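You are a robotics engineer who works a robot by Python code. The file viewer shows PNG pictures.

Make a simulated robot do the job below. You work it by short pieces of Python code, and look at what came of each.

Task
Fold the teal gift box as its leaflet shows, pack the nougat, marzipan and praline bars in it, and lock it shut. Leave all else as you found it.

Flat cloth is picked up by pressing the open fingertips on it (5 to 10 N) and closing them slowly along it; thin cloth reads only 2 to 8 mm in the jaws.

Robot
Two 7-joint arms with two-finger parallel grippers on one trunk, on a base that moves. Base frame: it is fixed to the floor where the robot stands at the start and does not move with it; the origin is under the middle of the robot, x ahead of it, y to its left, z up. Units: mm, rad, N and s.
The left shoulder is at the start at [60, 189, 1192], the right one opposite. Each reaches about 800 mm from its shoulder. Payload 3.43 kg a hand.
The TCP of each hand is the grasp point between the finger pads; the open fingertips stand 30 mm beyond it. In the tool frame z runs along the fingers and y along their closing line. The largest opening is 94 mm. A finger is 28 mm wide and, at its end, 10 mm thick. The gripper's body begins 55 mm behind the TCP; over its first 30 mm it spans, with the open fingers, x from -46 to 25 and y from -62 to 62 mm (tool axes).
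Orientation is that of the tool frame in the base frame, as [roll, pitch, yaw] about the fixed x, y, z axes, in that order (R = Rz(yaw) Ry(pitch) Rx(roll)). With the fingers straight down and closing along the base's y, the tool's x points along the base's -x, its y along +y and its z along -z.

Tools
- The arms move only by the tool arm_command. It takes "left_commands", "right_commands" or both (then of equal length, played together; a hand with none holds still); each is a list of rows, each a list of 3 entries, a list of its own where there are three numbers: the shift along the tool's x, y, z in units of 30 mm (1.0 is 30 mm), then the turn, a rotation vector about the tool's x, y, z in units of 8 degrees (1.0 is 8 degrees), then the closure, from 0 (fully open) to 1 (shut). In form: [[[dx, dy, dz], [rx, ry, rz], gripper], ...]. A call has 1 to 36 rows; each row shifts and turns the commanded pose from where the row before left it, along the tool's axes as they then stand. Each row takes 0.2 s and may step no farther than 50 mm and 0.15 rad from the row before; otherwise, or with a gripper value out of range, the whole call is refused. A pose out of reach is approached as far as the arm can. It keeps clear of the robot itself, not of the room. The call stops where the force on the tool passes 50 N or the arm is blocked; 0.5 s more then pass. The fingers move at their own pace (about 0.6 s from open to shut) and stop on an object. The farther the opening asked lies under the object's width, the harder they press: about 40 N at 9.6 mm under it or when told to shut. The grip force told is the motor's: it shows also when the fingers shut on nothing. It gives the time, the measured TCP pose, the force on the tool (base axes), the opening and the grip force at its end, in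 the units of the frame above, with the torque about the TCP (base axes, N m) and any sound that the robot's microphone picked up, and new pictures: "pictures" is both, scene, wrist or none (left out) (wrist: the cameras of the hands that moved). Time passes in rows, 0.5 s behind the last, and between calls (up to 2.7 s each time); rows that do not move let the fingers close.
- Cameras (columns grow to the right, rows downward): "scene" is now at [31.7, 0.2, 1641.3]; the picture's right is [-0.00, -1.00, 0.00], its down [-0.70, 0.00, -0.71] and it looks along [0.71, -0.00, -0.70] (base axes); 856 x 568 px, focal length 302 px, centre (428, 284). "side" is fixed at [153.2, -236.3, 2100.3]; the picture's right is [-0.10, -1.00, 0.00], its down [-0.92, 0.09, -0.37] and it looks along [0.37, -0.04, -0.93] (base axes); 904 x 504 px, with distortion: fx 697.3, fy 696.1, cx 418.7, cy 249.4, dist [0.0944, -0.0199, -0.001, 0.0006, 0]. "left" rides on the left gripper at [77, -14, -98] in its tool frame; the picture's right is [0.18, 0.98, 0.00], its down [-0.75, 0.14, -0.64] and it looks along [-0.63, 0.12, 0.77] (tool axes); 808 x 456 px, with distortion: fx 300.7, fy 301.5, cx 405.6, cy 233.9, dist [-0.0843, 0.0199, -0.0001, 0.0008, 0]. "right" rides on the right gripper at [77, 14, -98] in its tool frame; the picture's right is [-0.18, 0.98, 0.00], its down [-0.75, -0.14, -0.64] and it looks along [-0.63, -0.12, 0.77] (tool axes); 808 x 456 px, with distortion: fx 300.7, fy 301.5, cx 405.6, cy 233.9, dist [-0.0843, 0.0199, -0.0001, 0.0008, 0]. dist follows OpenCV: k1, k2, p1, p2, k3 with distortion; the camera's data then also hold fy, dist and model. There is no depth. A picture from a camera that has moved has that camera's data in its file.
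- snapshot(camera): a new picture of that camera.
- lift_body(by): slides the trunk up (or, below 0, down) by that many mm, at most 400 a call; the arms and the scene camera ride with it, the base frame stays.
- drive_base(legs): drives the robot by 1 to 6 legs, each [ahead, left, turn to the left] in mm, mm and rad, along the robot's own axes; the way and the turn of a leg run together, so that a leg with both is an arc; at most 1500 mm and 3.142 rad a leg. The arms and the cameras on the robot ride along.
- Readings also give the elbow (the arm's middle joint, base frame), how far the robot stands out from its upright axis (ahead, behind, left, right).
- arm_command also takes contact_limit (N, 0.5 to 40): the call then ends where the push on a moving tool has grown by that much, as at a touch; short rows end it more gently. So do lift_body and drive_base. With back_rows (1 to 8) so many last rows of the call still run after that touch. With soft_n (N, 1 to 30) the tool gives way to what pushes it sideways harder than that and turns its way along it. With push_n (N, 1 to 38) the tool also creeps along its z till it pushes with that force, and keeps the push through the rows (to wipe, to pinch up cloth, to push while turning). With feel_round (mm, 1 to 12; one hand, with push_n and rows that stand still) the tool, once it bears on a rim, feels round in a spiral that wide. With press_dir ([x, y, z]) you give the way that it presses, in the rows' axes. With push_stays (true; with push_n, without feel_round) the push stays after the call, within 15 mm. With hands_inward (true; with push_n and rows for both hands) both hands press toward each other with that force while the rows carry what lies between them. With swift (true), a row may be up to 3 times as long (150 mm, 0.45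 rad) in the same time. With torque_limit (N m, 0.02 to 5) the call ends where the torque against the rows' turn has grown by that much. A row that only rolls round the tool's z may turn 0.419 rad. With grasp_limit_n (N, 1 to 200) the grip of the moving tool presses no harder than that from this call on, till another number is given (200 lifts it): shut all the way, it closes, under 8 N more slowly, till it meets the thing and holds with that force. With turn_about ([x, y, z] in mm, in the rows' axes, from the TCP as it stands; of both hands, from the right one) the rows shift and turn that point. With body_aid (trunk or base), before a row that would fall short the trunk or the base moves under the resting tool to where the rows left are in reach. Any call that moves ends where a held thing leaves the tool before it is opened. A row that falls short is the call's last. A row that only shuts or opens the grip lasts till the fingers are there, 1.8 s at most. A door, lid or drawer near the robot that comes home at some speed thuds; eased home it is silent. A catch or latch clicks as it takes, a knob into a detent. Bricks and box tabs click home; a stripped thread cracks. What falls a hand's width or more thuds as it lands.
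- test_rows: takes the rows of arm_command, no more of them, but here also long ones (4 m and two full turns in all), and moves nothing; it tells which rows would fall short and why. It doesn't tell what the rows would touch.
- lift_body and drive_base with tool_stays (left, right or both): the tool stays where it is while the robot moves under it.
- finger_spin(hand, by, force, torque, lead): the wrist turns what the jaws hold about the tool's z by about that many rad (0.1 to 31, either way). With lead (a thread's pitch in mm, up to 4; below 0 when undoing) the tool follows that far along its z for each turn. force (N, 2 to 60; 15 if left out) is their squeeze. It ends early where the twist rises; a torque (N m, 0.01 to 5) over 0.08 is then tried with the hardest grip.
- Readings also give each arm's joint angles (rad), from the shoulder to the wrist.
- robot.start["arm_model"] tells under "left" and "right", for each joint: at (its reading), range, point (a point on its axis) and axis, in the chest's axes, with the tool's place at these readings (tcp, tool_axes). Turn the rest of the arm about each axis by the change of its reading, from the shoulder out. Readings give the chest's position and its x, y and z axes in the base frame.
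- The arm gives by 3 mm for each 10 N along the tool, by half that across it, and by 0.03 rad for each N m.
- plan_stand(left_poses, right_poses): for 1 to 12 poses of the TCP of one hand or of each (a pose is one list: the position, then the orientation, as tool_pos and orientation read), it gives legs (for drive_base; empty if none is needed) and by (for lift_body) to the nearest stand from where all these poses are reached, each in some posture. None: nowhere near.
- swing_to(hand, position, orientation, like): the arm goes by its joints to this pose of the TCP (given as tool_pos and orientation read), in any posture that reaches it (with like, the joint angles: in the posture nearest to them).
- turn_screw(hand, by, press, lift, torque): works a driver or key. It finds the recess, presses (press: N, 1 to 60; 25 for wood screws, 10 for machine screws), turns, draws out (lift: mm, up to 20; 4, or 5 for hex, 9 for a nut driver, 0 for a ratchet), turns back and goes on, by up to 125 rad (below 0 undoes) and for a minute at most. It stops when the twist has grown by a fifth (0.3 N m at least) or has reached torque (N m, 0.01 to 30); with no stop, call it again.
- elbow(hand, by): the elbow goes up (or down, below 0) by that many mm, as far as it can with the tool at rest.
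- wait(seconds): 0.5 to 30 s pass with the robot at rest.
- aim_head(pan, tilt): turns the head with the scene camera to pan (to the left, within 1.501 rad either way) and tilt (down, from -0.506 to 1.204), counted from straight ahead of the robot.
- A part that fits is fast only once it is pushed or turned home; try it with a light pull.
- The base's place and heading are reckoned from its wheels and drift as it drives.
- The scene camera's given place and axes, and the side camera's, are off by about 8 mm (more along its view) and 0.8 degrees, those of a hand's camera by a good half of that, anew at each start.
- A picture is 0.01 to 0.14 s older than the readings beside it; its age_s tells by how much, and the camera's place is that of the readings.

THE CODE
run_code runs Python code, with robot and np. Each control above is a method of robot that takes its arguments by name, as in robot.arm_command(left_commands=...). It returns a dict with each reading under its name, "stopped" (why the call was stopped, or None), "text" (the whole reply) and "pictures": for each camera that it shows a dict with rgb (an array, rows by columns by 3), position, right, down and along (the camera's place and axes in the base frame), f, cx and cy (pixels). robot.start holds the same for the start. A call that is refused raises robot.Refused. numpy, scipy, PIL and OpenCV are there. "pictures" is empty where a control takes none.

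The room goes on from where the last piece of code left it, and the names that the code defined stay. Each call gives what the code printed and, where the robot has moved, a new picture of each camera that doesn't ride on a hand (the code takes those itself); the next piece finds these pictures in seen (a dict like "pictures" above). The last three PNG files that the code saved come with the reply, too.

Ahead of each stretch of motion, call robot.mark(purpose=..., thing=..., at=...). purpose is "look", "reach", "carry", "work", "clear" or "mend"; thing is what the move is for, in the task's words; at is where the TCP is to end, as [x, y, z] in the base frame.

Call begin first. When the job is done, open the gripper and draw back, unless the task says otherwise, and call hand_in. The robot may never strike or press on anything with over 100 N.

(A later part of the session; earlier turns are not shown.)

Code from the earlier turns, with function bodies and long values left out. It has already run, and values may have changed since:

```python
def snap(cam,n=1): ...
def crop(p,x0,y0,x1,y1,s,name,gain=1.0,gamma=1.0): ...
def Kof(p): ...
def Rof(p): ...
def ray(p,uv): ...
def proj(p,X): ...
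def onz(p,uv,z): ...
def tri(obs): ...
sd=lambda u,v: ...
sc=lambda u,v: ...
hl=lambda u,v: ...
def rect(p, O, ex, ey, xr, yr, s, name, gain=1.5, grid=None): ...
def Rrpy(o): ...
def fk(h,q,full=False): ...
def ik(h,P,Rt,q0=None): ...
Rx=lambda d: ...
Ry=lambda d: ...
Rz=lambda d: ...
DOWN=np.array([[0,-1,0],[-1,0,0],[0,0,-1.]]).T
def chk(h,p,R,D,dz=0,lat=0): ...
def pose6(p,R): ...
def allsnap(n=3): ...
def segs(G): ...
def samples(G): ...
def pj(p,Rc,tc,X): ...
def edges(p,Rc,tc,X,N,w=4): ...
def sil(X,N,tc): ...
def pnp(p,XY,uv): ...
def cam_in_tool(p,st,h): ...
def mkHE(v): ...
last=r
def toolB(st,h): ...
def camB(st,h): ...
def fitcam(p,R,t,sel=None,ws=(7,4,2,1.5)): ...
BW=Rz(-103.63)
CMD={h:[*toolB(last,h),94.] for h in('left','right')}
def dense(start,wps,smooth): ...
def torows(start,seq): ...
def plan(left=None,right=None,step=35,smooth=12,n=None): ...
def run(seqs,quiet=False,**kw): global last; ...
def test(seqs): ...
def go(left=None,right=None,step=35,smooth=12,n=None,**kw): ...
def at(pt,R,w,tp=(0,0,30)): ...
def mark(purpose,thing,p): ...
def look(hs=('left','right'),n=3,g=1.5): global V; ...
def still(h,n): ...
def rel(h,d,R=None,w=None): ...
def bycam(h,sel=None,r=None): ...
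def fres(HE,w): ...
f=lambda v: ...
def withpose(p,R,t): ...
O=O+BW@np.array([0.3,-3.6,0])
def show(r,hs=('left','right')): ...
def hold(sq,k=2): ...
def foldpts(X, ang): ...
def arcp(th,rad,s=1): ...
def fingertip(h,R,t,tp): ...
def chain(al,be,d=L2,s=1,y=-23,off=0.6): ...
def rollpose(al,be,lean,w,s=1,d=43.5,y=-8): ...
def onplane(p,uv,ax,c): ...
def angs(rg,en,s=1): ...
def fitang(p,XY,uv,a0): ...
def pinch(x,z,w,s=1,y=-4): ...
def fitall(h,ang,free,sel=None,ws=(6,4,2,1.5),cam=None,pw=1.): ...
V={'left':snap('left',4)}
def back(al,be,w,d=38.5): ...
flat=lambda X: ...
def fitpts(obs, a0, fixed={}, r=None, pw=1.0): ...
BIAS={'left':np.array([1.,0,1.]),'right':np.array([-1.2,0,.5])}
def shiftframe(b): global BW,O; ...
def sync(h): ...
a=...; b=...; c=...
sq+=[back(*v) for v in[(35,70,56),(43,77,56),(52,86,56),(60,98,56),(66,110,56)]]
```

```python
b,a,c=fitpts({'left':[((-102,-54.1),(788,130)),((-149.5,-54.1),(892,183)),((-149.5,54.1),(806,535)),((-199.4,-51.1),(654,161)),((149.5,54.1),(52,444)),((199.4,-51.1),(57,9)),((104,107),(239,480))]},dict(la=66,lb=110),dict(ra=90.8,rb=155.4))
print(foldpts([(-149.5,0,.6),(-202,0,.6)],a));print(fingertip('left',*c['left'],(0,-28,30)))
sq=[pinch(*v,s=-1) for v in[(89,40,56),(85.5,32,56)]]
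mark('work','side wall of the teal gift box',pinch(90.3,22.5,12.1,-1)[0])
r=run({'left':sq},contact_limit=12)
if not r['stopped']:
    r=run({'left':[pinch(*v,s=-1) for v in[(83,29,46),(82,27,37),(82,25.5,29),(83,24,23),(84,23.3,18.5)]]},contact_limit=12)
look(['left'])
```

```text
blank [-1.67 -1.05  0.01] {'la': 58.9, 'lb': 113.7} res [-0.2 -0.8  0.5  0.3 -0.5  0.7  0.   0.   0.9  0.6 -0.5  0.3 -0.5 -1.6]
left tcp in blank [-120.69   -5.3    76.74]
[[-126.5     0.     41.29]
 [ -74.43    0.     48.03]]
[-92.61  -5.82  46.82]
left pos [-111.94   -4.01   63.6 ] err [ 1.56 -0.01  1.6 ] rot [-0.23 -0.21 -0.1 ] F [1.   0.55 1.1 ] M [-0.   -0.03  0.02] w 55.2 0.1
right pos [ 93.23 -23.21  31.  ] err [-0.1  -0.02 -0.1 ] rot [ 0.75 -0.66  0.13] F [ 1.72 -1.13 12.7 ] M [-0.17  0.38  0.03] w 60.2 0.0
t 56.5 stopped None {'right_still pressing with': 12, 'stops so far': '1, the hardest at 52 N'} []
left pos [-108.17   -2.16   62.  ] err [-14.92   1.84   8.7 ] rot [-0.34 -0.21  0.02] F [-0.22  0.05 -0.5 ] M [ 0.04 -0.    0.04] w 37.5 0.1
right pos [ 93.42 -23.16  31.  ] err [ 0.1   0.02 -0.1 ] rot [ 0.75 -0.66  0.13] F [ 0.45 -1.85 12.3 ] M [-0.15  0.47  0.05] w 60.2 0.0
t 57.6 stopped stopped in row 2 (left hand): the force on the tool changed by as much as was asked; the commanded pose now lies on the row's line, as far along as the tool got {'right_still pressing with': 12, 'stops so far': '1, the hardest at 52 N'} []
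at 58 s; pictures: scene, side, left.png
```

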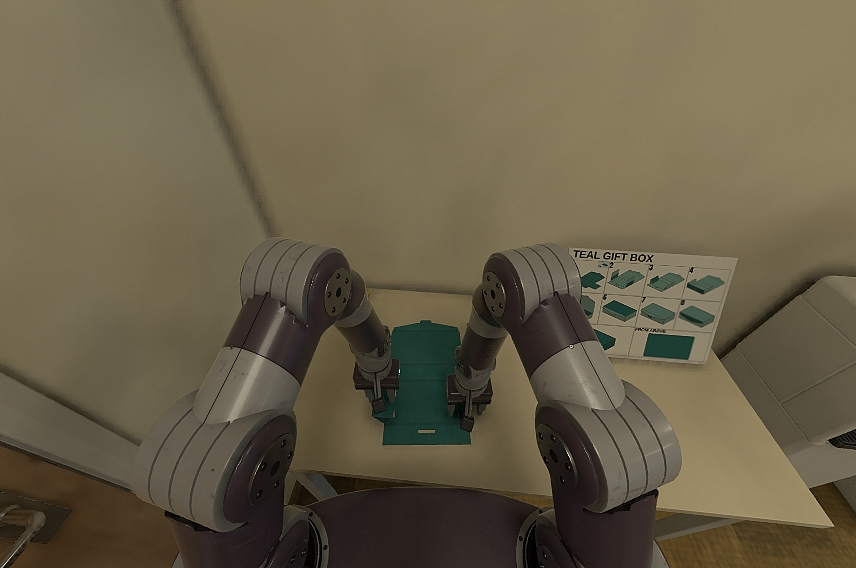

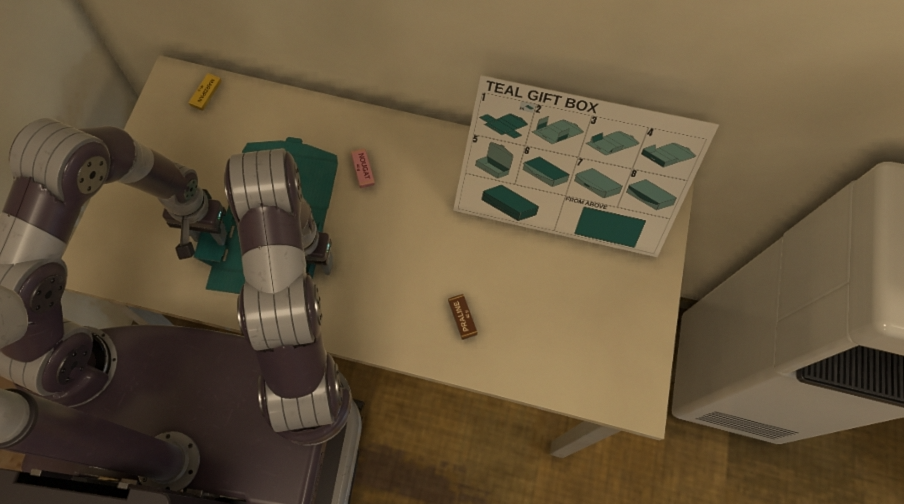

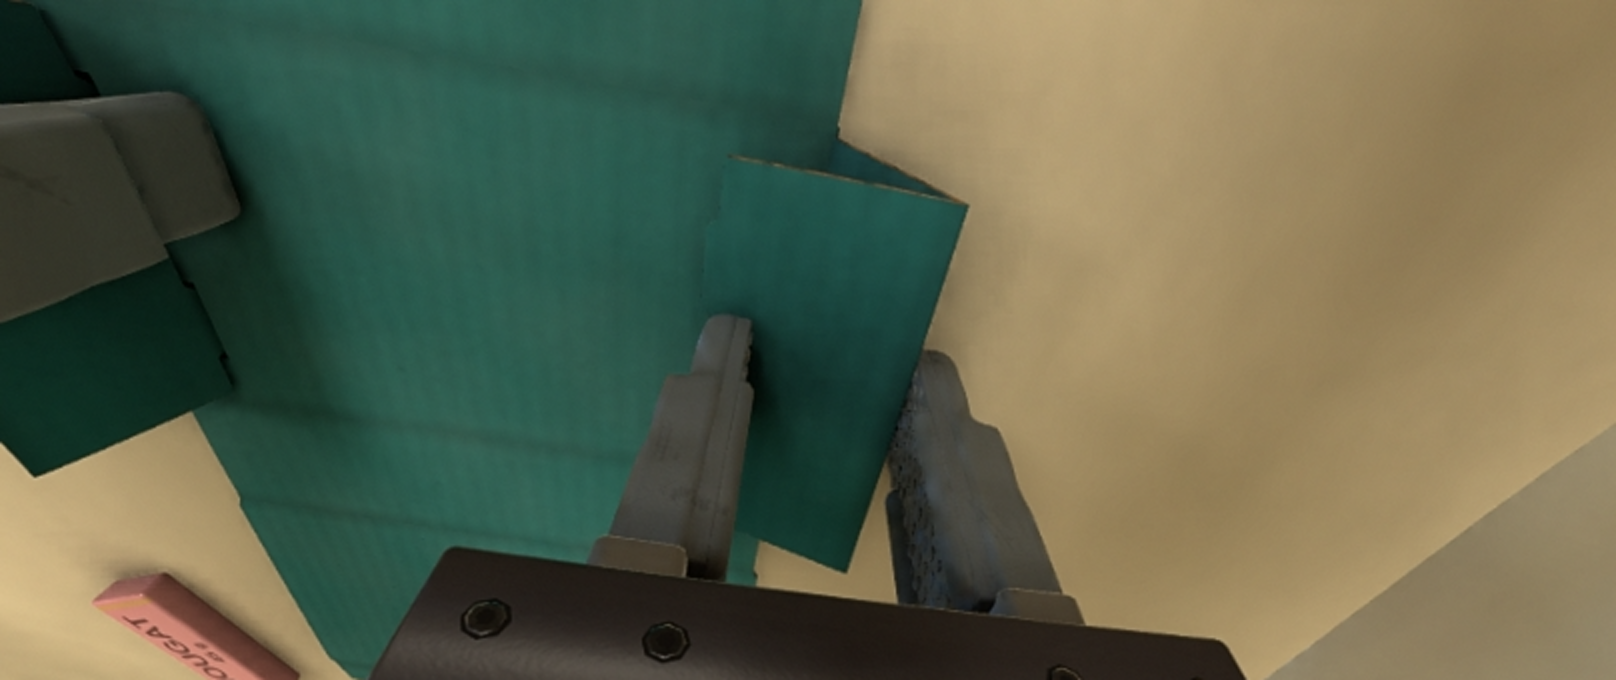

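```python
b,a,c=fitpts({'left':[((-102,-54.1),(839,140)),((-149.5,-54.1),(967,204)),((-149.5,54.1),(846,572)),((-199.4,-51.1),(729,155)),((149.5,54.1),(36,476)),((104,107),(238,500))]},dict(la=60,lb=135),dict(ra=90.8,rb=155.4))
print(foldpts([(-149.5,0,.6),(-202,0,.6)],a));print(fingertip('left',*c['left'],(0,18.75,30)))
CMD['left'][0]=fingertip('left',*c['left'],(0,0,0));CMD['left'][2]=37
P0=CMD['left'][0].copy();E0=chain(a['la'],0,0,-1,off=0)
sq=[(P0+chain(al,0,0,-1,off=0)-E0+[0,0,.7],DOWN,37) for al in(66,76,86,93)]
r=run({'left':sq})
look(['left'])
```

```text
blank [-1.24  0.39 -0.08] {'la': 59.2, 'lb': 137.9} res [-0.3 -1.   0.3  0.5 -0.3  0.4  0.   0.   0.4  0.3 -0.4 -0.4]
left tcp in blank [-108.1    -3.03   61.09]
[[-126.34    0.     41.39]
 [ -76.17    0.     25.93]]
[-126.79   -3.34   31.05]
left pos [-81.39  -4.8   68.9 ] err [-0.12 -1.77  0.47] rot [-0.    0.21  0.13] F [-0.7  -0.07  0.2 ] M [ 0.    0.04 -0.04] w 37.5 1.0
right pos [ 93.32 -23.19  31.  ] err [ 0.   0.  -0.1] rot [ 0.75 -0.66  0.13] F [ 0.82 -1.24 13.6 ] M [-0.2   0.4   0.07] w 60.3 0.0
t 58.8 stopped None {'right_still pressing with': 12, 'stops so far': '1, the hardest at 52 N'} []
at 59 s; pictures: scene, side, left.png
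```

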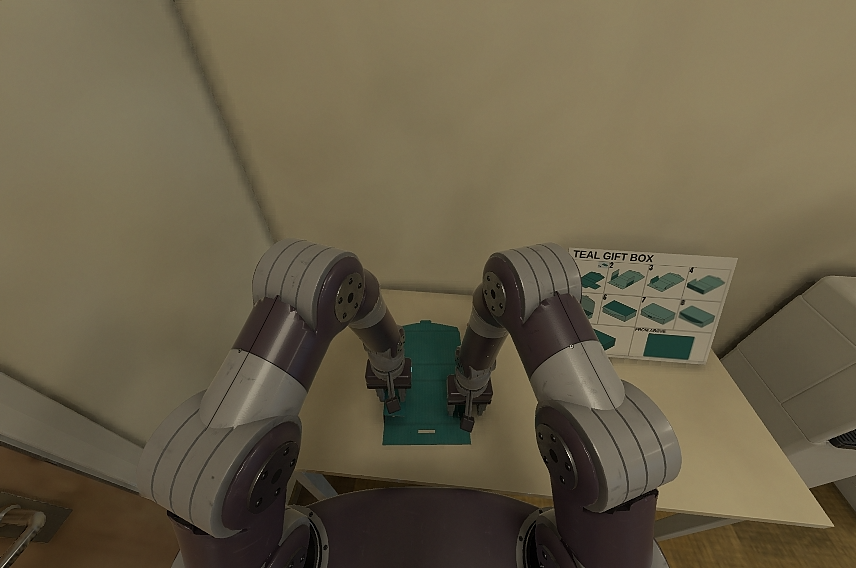

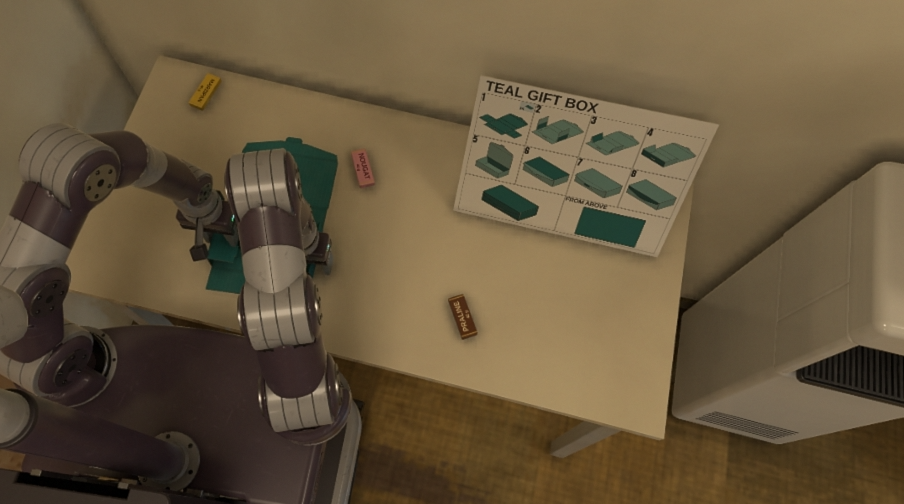

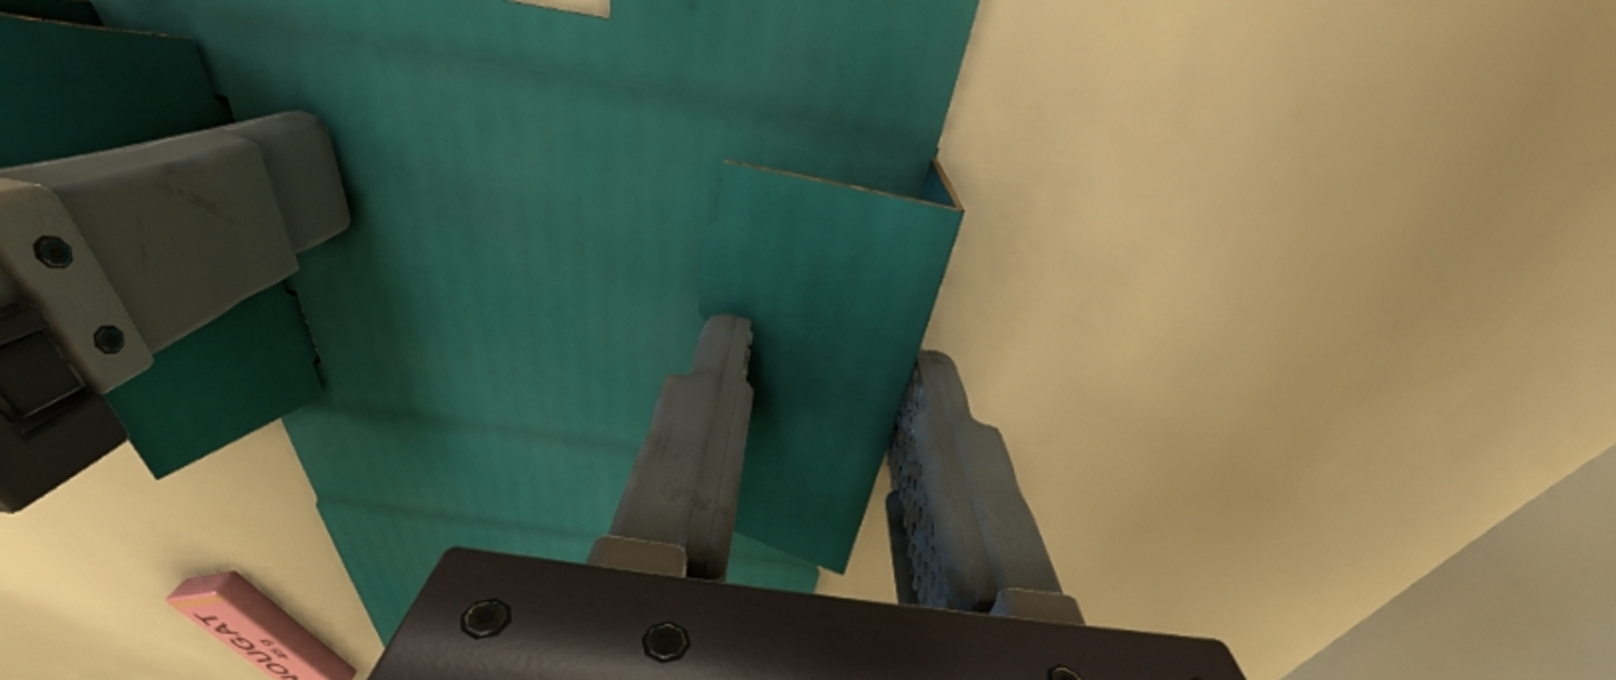

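```python
r=run({'left':[pinch(*v,s=-1) for v in[(66.5,33,33.5),(70,27,30),(73.5,23,26.5)]]},contact_limit=10)
if not r['stopped']:
    r=run({'left':[pinch(*v,s=-1) for v in[(78.5,23,22.5),(83.5,23,18.5)]]},contact_limit=10)
look(['left'])
```

```text
left pos [-86.16  -3.39  52.7 ] err [ 0.59  0.61 -0.3 ] rot [-0.    0.21  0.13] F [-1.07  0.15  0.6 ] M [0.   0.03 0.  ] w 26.5 1.3
right pos [ 93.32 -23.19  31.  ] err [ 0.   0.  -0.1] rot [ 0.74 -0.66  0.01] F [-0.68 -0.58 13.2 ] M [-0.14  0.4   0.06] w 60.3 0.0
t 60.5 stopped None {'right_still pressing with': 12, 'stops so far': '1, the hardest at 52 N'} []
left pos [-92.56  -3.71  52.3 ] err [ 0.19  0.29 -0.7 ] rot [0.11 0.09 0.13] F [-0.45  2.26  2.6 ] M [ 0.05 -0.03  0.01] w 17.3 1.9
right pos [ 93.32 -23.19  31.  ] err [ 0.   0.  -0.1] rot [ 0.75 -0.66  0.13] F [ 0.3  -2.09 13.2 ] M [-0.12  0.46  0.05] w 60.3 0.2
t 61.2 stopped None {'right_still pressing with': 12, 'stops so far': '1, the hardest at 52 N'} []
at 61 s; pictures: scene, side, left.png
```

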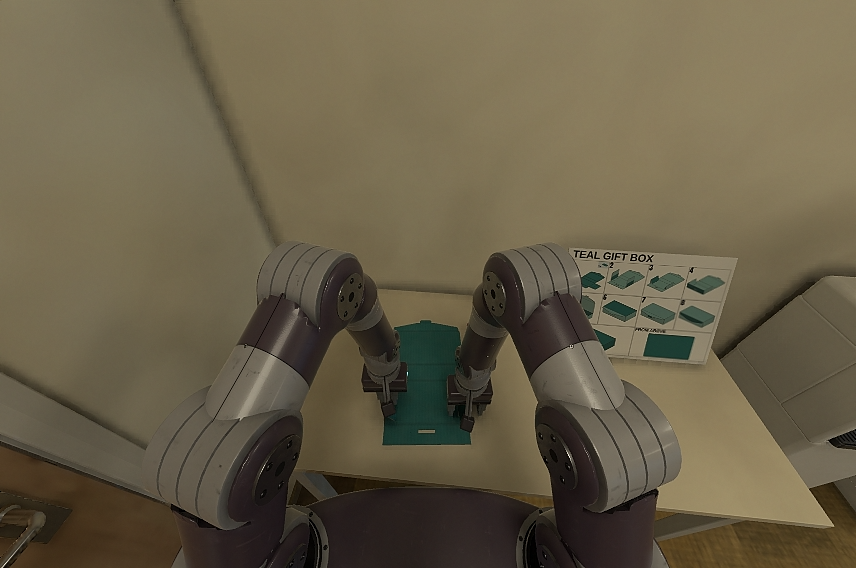

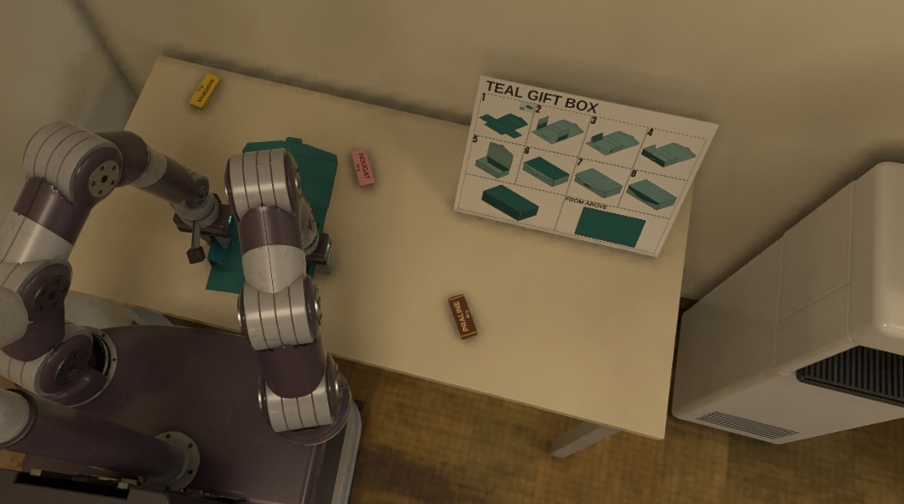

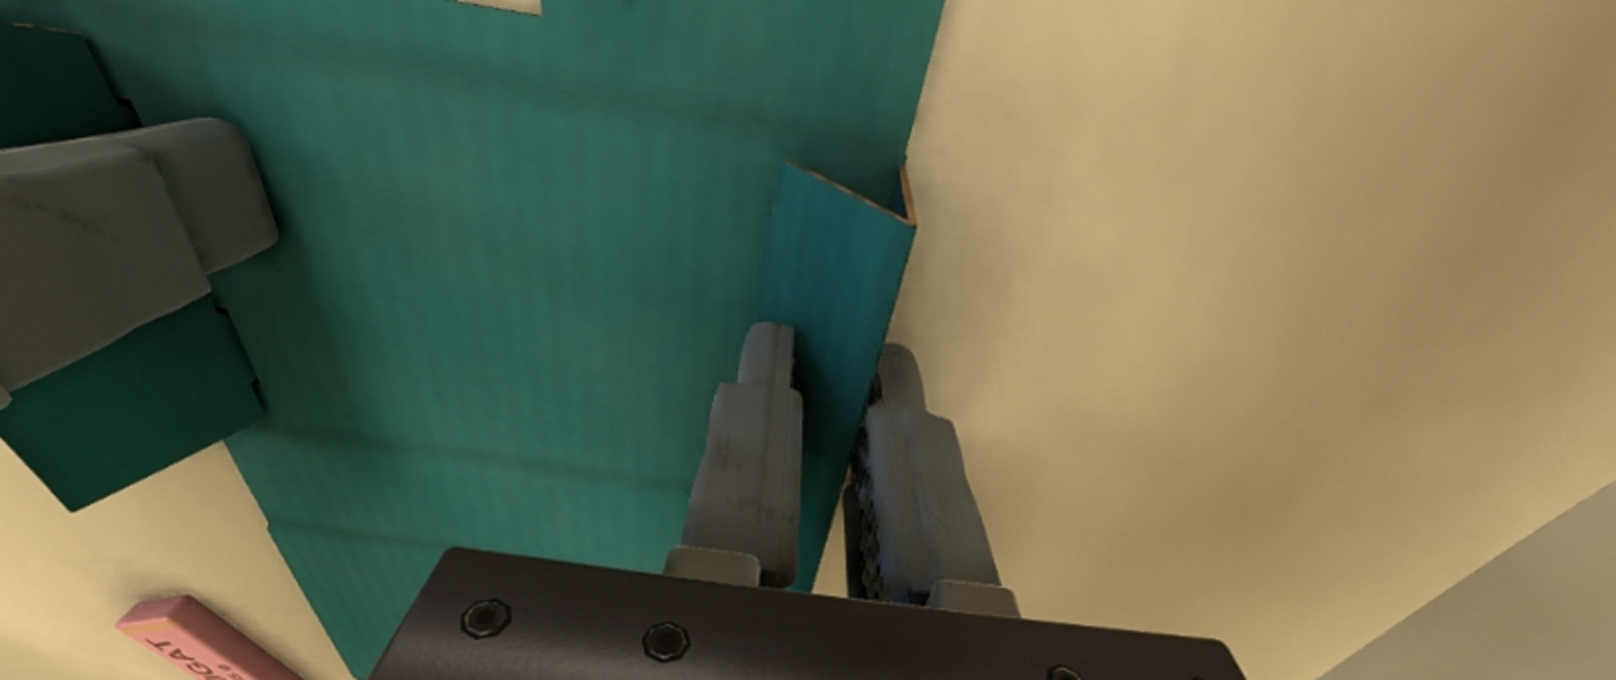

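```python
b,a,c=fitpts({'left':[((-102,-54.1),(903,168)),((-149.5,-54.1),(913,224)),((-199.4,-51.1),(788,162)),((149.5,54.1),(72,511)),((104,107),(266,525)),((199.4,-51.1),(82,35))]},dict(la=92,lb=147),dict(ra=90.8,rb=155.4))
print(foldpts([(-149.5,0,.6),(-202,0,.6)],a))
CMD['left'][0]=fingertip('left',*c['left'],(0,0,0))
r=run(hold({'left':[pinch(87.3,22.3,15.2,-1),pinch(90.6,22.3,12.1,-1)]}))
look()
```

```text
blank [-0.82  0.43  0.17] {'la': 94.8, 'lb': 147.8} res [ 0.1 -0.4 -0.2  1.1  0.1 -0.7  1.   0.6 -0.3 -0.2 -0.5 -0.6]
left tcp in blank [-92.28  -4.91  52.23]
[[-98.04   0.    47.93]
 [-73.88   0.     1.32]]
left pos [-95.92  -5.56  52.7 ] err [ 0.73 -1.56  0.4 ] rot [ 0.06 -0.09 -0.04] F [ 2.64 -0.84  4.74] M [-0.03 -0.12 -0.01] w 12.8 2.1
right pos [ 93.44 -23.26  30.9 ] err [ 0.12 -0.07 -0.2 ] rot [ 0.8  -0.49  0.07] F [-1.13 -0.43 11.85] M [-0.14  0.45  0.03] w 60.2 0.0
t 62.0 stopped None {'right_still pressing with': 12, 'heard': 'click, click', 'stops so far': '1, the hardest at 52 N'} []
at 62 s; pictures: scene, side, left.png, right.png
```

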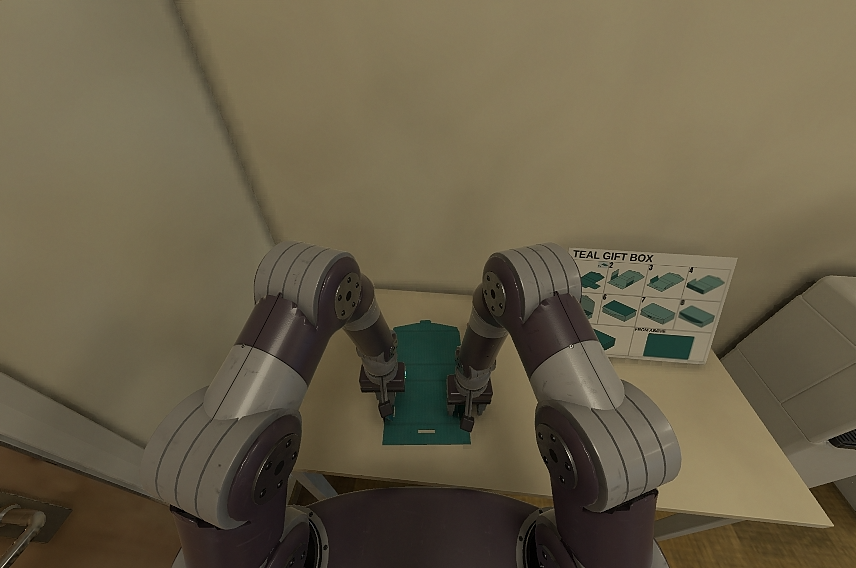

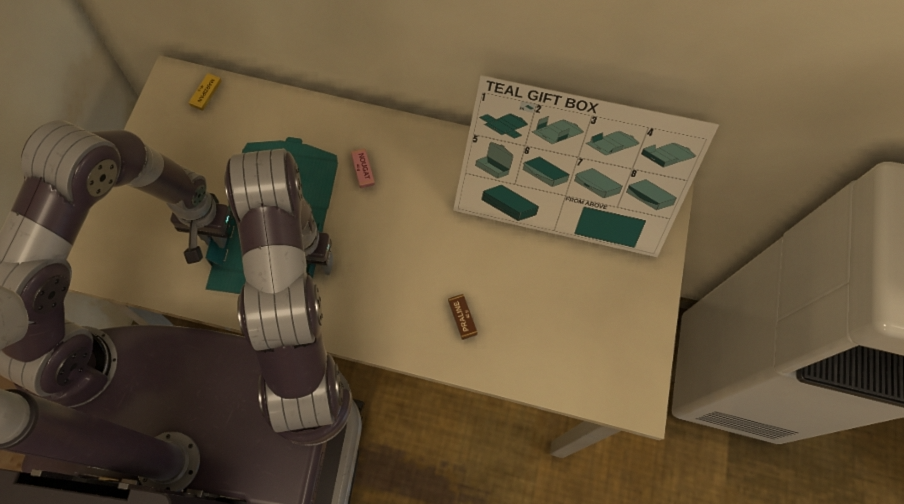

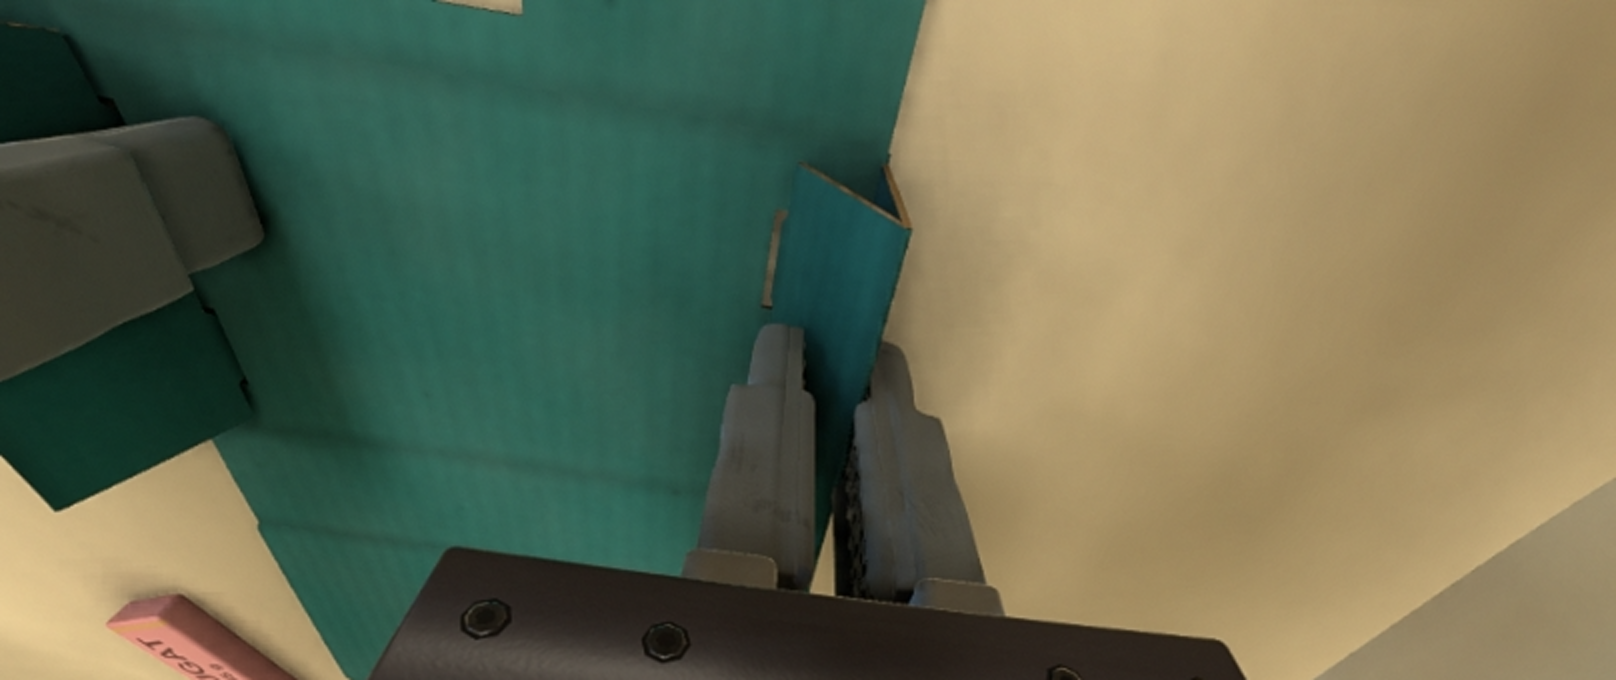

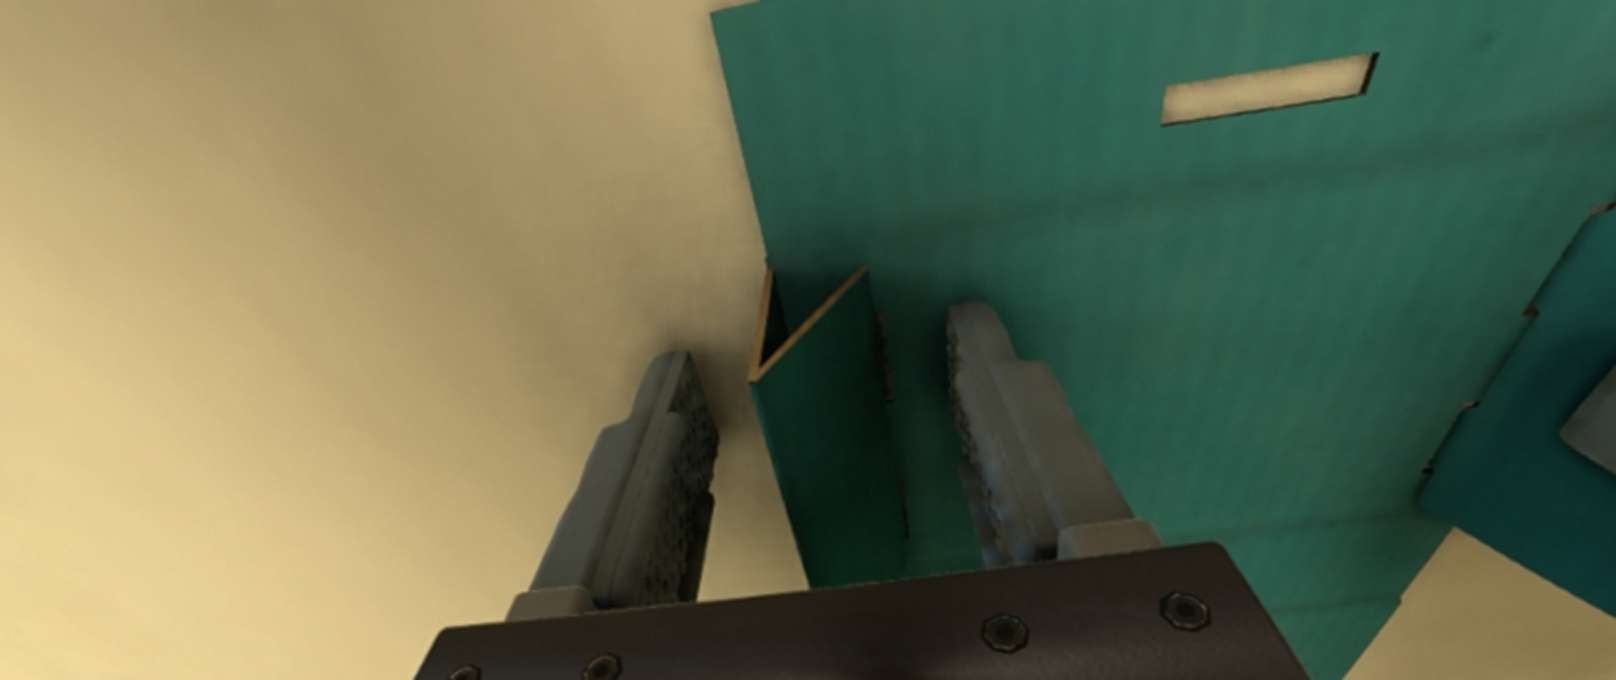

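```python
sync('right');CMD['right'][0]+=[0,0,-3.]
Rf=Ry(16)@DOWN
sqr=plan(right=[rel('right',(0,-6,40),DOWN,60),at((85,-70,62),Ry(5)@DOWN,40),at((20,-128,45),Rf,4),at((-3,-127,14),Rf,4)],step=30,smooth=8)
test(sqr)
mark('reach','front wall of the teal gift box',sqr['right'][-1][0])
HL=list(CMD['left']);HL[2]=0
n=len(sqr['right'])
def tipped(p,deg):
    c=np.array([-102.6,0,0]);T=Ry(-deg);return (c+T@(p[0]-c),T@p[1],p[2])
sql=[tipped(HL,d) for d in [0]*(n-4)+[1,3,5,6]]
r=run({'left':sql,'right':sqr['right']},grasp_limit_n=9)
look()
```

```text
right hand would fall short: row 7, 8 (row 7: the arm would meet the robot's body; short by 22.0 mm and 0.052 rad; the last pose is in reach with the trunk moved by -100.0 mm; with body_aid the robot looks for a place from which the rows are in reach)
left pos [-100.35   -4.68   53.4 ] err [ 1.8  -0.68  0.76] rot [-0.   -2.9  -0.04] F [-0.39 -0.92  2.9 ] M [-0.1  -0.01 -0.01] w 12.0 7.1
right pos [  48.85 -109.35   78.4 ] err [43.58 17.65 35.56] rot [-0.3  11.72  0.1 ] F [-0.05 -0.63 -0.1 ] M [ 0.02  0.   -0.02] w 36.1 0.0
t 64.1 stopped None {'right hand out of reach, approached as far as the arm can': "row 7 (row 7: the arm would meet the robot's body; short by 24.0 mm and 0.052 rad)", 'stops so far': '1, the hardest at 52 N'} []
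at 66 s; pictures: scene, side, left.png, right.png
```

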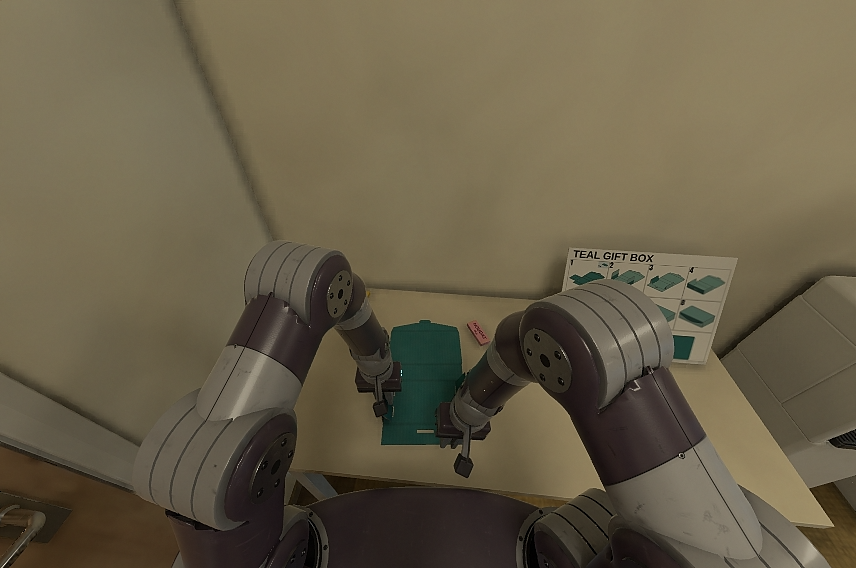

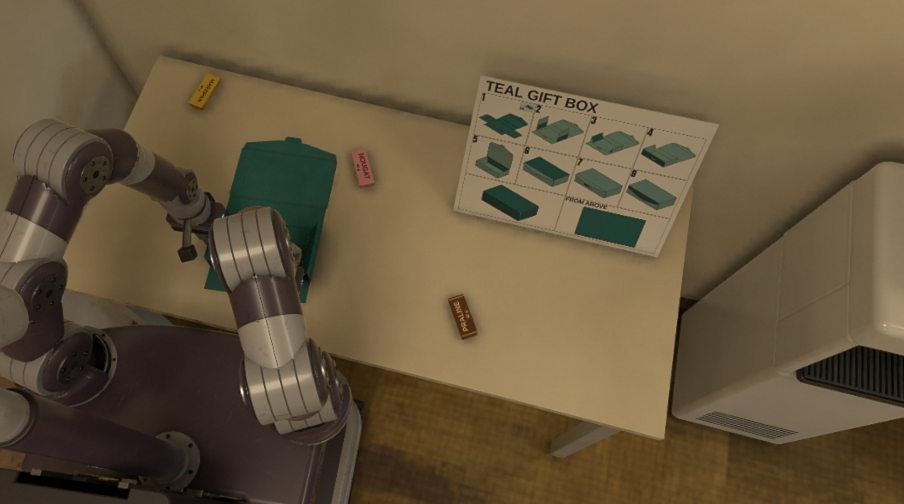

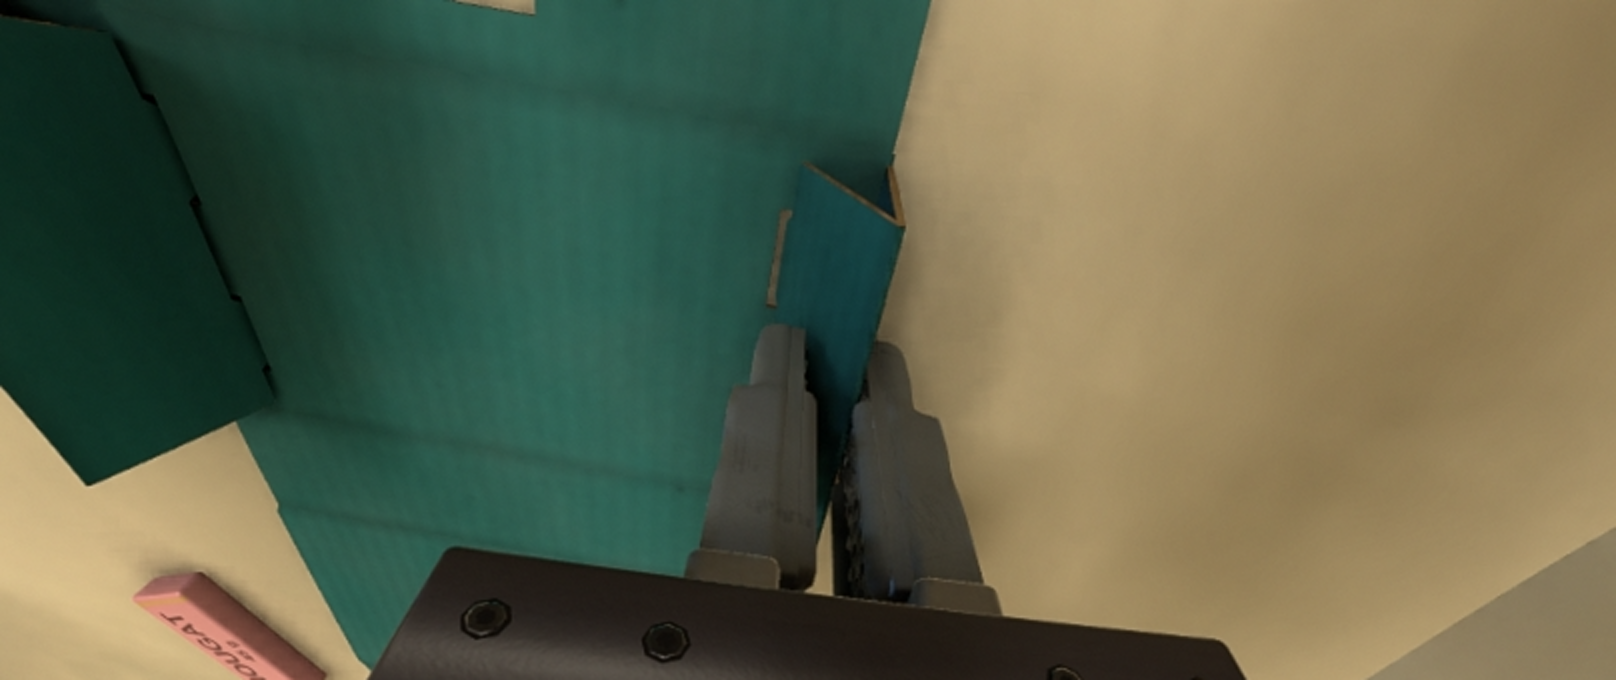

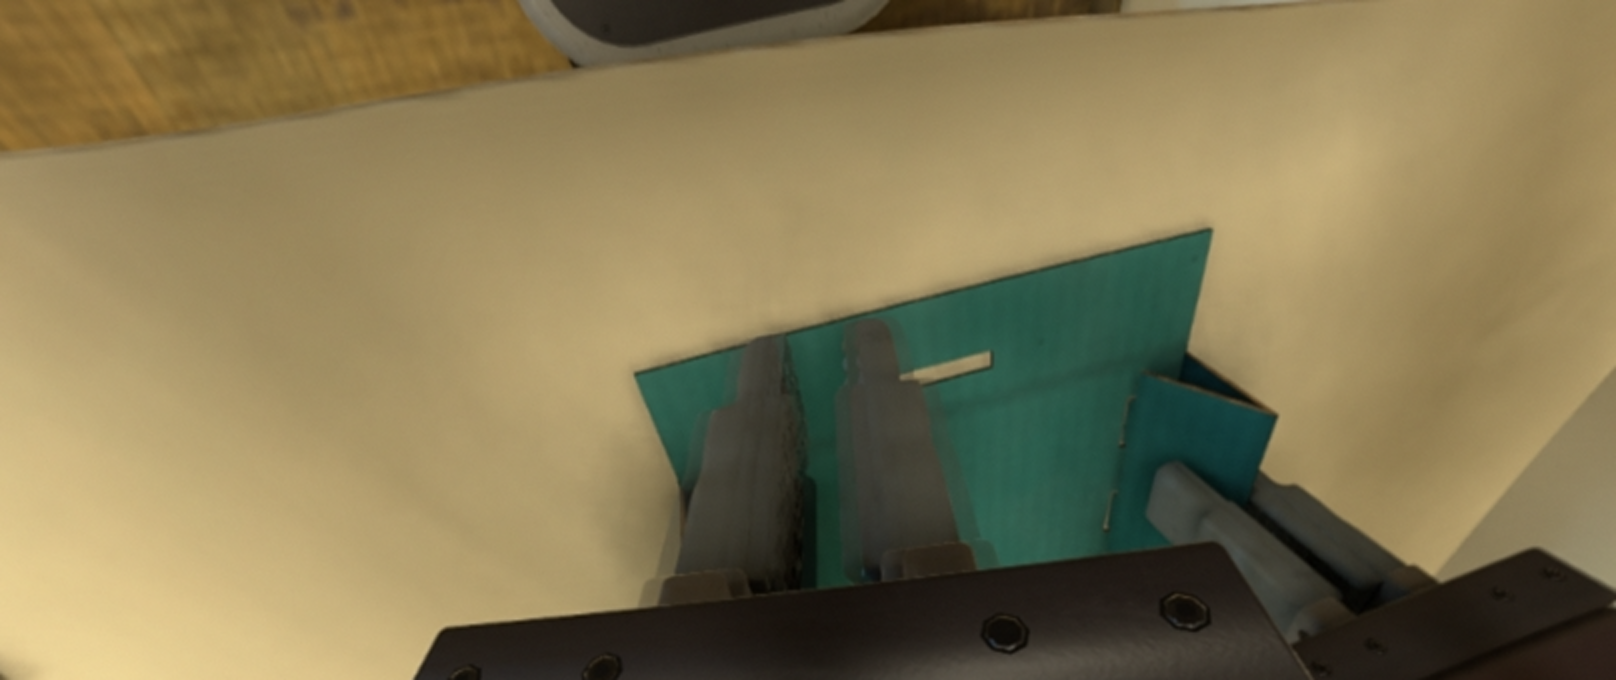

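```python
last=robot.snapshot(camera='right');show(last)
sync('right');sync('left');CMD['right'][2]=4
def AR(p,lean=0): return Ry(lean)@Rx(p)@Rz(90)@DOWN
def tst(**kw):
    sq=plan(step=45,smooth=0,**kw)
    t=robot.test_rows(**{h+'_commands':torows(CMD[h],s) for h,s in sq.items()})['text'];return len(list(sq.values())[0]),t[:260]
for dy in(30,60,90,120):
    d=np.array([-15,dy,0]);B=at(d+[-95,-71,19],Ry(-55)@DOWN,0)
    print(dy,'front',tst(left=[(CMD['left'][0]+d,CMD['left'][1],0)],right=[at(d+[-3,-122,5],Rf,4)]))
    for p in(45,58): print(dy,'A',p,tst(left=[B],right=[at(d+[5,-46,90],AR(10),30),at(d+[5,-46,50.7],AR(p),26,(0,-13,30))]))
    for p in(20,35): print(dy,'sweep',p,tst(left=[B],right=[at(d+[5,60,200],AR(p),0),at(d+[5,236,100],AR(p),0,(0,10,30))]))
```

```text
Traceback (most recent call last):
  File "code56", line 2, in <module>
    last=robot.snapshot(camera='right');show(last)
                                        ~~~~^^^^^^
  File "code16", line 4, in show
    t,R=toolB(r,h)
        ~~~~~^^^^^
  File "code11", line 2, in toolB
    def toolB(st,h): return BW.T@(np.array(st[h+'_tool_pos'])-O),BW.T@Rrpy(st[h+'_orientation'])
                                           ~~^^^^^^^^^^^^^^^
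KeyError: 'left_tool_pos'
at 66 s; pictures: none, as the robot has not moved
```

```python
last=r
sync('right');sync('left');CMD['right'][2]=4
def AR(p,lean=0): return Ry(lean)@Rx(p)@Rz(90)@DOWN
def tst(**kw):
    sq=plan(step=45,smooth=0,**kw)
    t=robot.test_rows(**{h+'_commands':torows(CMD[h],s) for h,s in sq.items()})['text'];return len(list(sq.values())[0]),t[:260]
for dy in(30,60,90,120):
    d=np.array([-15,dy,0]);B=at(d+[-95,-71,19],Ry(-55)@DOWN,0)
    print(dy,'front',tst(left=[(CMD['left'][0]+d,CMD['left'][1],0)],right=[at(d+[-3,-122,5],Rf,4)]))
    for p in(45,58): print(dy,'A',p,tst(left=[B],right=[at(d+[5,-46,90],AR(10),30),at(d+[5,-46,50.7],AR(p),26,(0,-13,30))]))
    for p in(20,35): print(dy,'sweep',p,tst(left=[B],right=[at(d+[5,60,200],AR(p),0),at(d+[5,236,100],AR(p),0,(0,10,30))]))
```

```text
30 front (3, 'every row is in reach')
30 A 45 (15, "right hand would fall short: row 15 (row 15: the arm would meet the robot's body; short by 5.0 mm and 0.052 rad; the last pose is in reach with the trunk moved by -50.0 mm; with body_aid the robot looks for a place from which the rows are in reach)")
30 A 58 (17, "right hand would fall short: row 16, 17 (row 16: the arm would meet the robot's body; short by 14.0 mm and 0.157 rad; the last pose is in reach with the trunk moved by -100.0 mm; with body_aid the robot looks for a place from which the rows are in reach)")
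30 sweep 20 (16, 'every row is in reach')
30 sweep 35 (17, 'every row is in reach')
60 front (3, 'every row is in reach')
60 A 45 (15, 'every row is in reach')
60 A 58 (17, "right hand would fall short: row 17 (row 17: the arm would meet the robot's body; short by 10.0 mm and 0.105 rad; the last pose is in reach with the trunk moved by -100.0 mm; with body_aid the robot looks for a place from which the rows are in reach)")
60 sweep 20 (16, 'every row is in reach')
60 sweep 35 (17, 'every row is in reach')
90 front (4, 'every row is in reach')
90 A 45 (15, 'every row is in reach')
90 A 58 (17, 'every row is in reach')
90 sweep 20 (16, 'right hand would fall short: row 16 (row 16: joint 6 at its end (1 is at the shoulder); short by 22.0 mm and 0.0 rad; no clear posture reaches the last pose from here; it does with the base 100.0 mm ahead and 0.0 to the left; it does with the tool turned by [-')
90 sweep 35 (17, 'every row is in reach')
120 front (4, 'every row is in reach')
120 A 45 (15, 'left hand would fall short: row 15 (row 15: joint 6 at its end (1 is at the shoulder); short by 4.0 mm and 0.052 rad; another posture of the arm reaches the last pose; with body_aid the robot looks for a place from which the rows are in reach)')
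120 A 58 (17, 'left hand would fall short: row 17 (row 17: joint 6 at its end (1 is at the shoulder); short by 4.0 mm and 0.052 rad; another posture of the arm reaches the last pose; with body_aid the robot looks for a place from which the rows are in reach)')
120 sweep 20 (16, 'left hand would fall short: row 16 (row 16: joint 6 at its end (1 is at the shoulder); short by 4.0 mm and 0.052 rad; another posture of the arm reaches the last pose; with body_aid the robot looks for a place from which the rows are in reach)\nright hand would')
120 sweep 35 (17, 'left hand would fall short: row 17 (row 17: joint 6 at its end (1 is at the shoulder); short by 4.0 mm and 0.052 rad; another posture of the arm reaches the last pose; with body_aid the robot looks for a place from which the rows are in reach)')
at 66 s; pictures: scene, side
```

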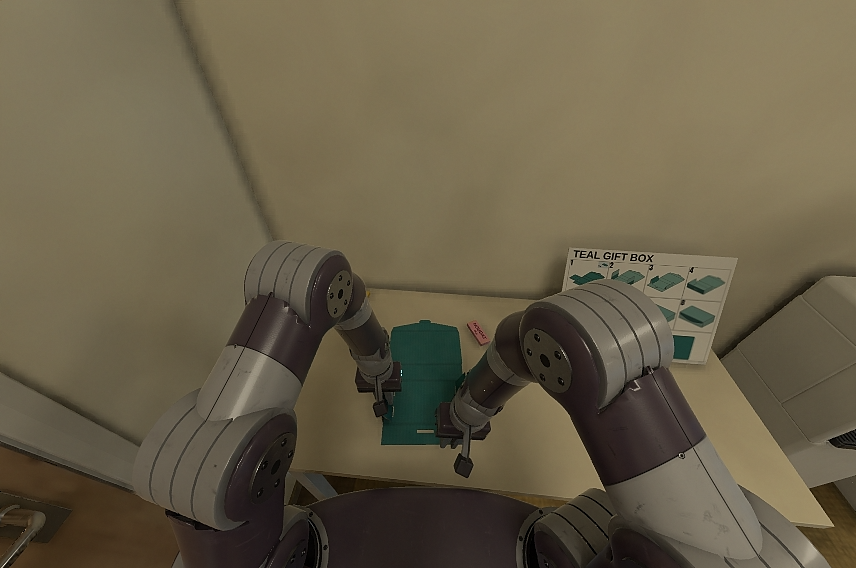

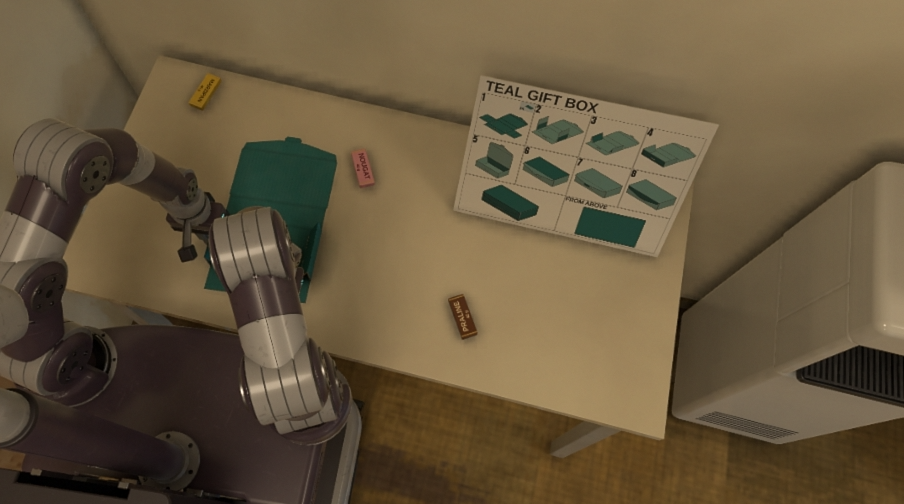

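```python
def ok(sq):
    t=robot.test_rows(**{h+'_commands':torows(CMD[h],s) for h,s in sq.items()})['text']
    if 'every row is in reach' not in t: print('TEST:',t);return False
    return True
CMD['left']=list(tipped(HL,3))
d=np.array([-8,80,0.]);tl=tipped(HL,6)
sq=plan(left=[(tl[0]+d*.15+[0,0,1],tipped(HL,4)[1],0),(tl[0]+d*.85+[0,0,1],tl[1],0),(tl[0]+d,tl[1],0)],right=[at(d+[-3,-129,14],Rf,4)],step=18,smooth=3)
if ok(sq):
    mark('carry','teal gift box',sq['left'][-1][0])
    r=run(sq)
    shiftframe([-8,80,0])
    look()
```

```text
left pos [-111.43   76.29   52.1 ] err [-1.28  0.29 -0.54] rot [ 0.06 -5.99  0.01] F [ 0.14 -1.    3.3 ] M [-0.07 -0.05 -0.02] w 11.7 6.7
right pos [ -4.02 -49.46  44.6 ] err [-1.29 -0.46  1.76] rot [ 0.19 15.5  -0.13] F [ 0.18  1.38 -0.5 ] M [ 0.01 -0.01 -0.01] w 3.0 0.0
t 67.4 stopped None {'stops so far': '1, the hardest at 52 N'} []
at 67 s; pictures: scene, side, left.png, right.png
```

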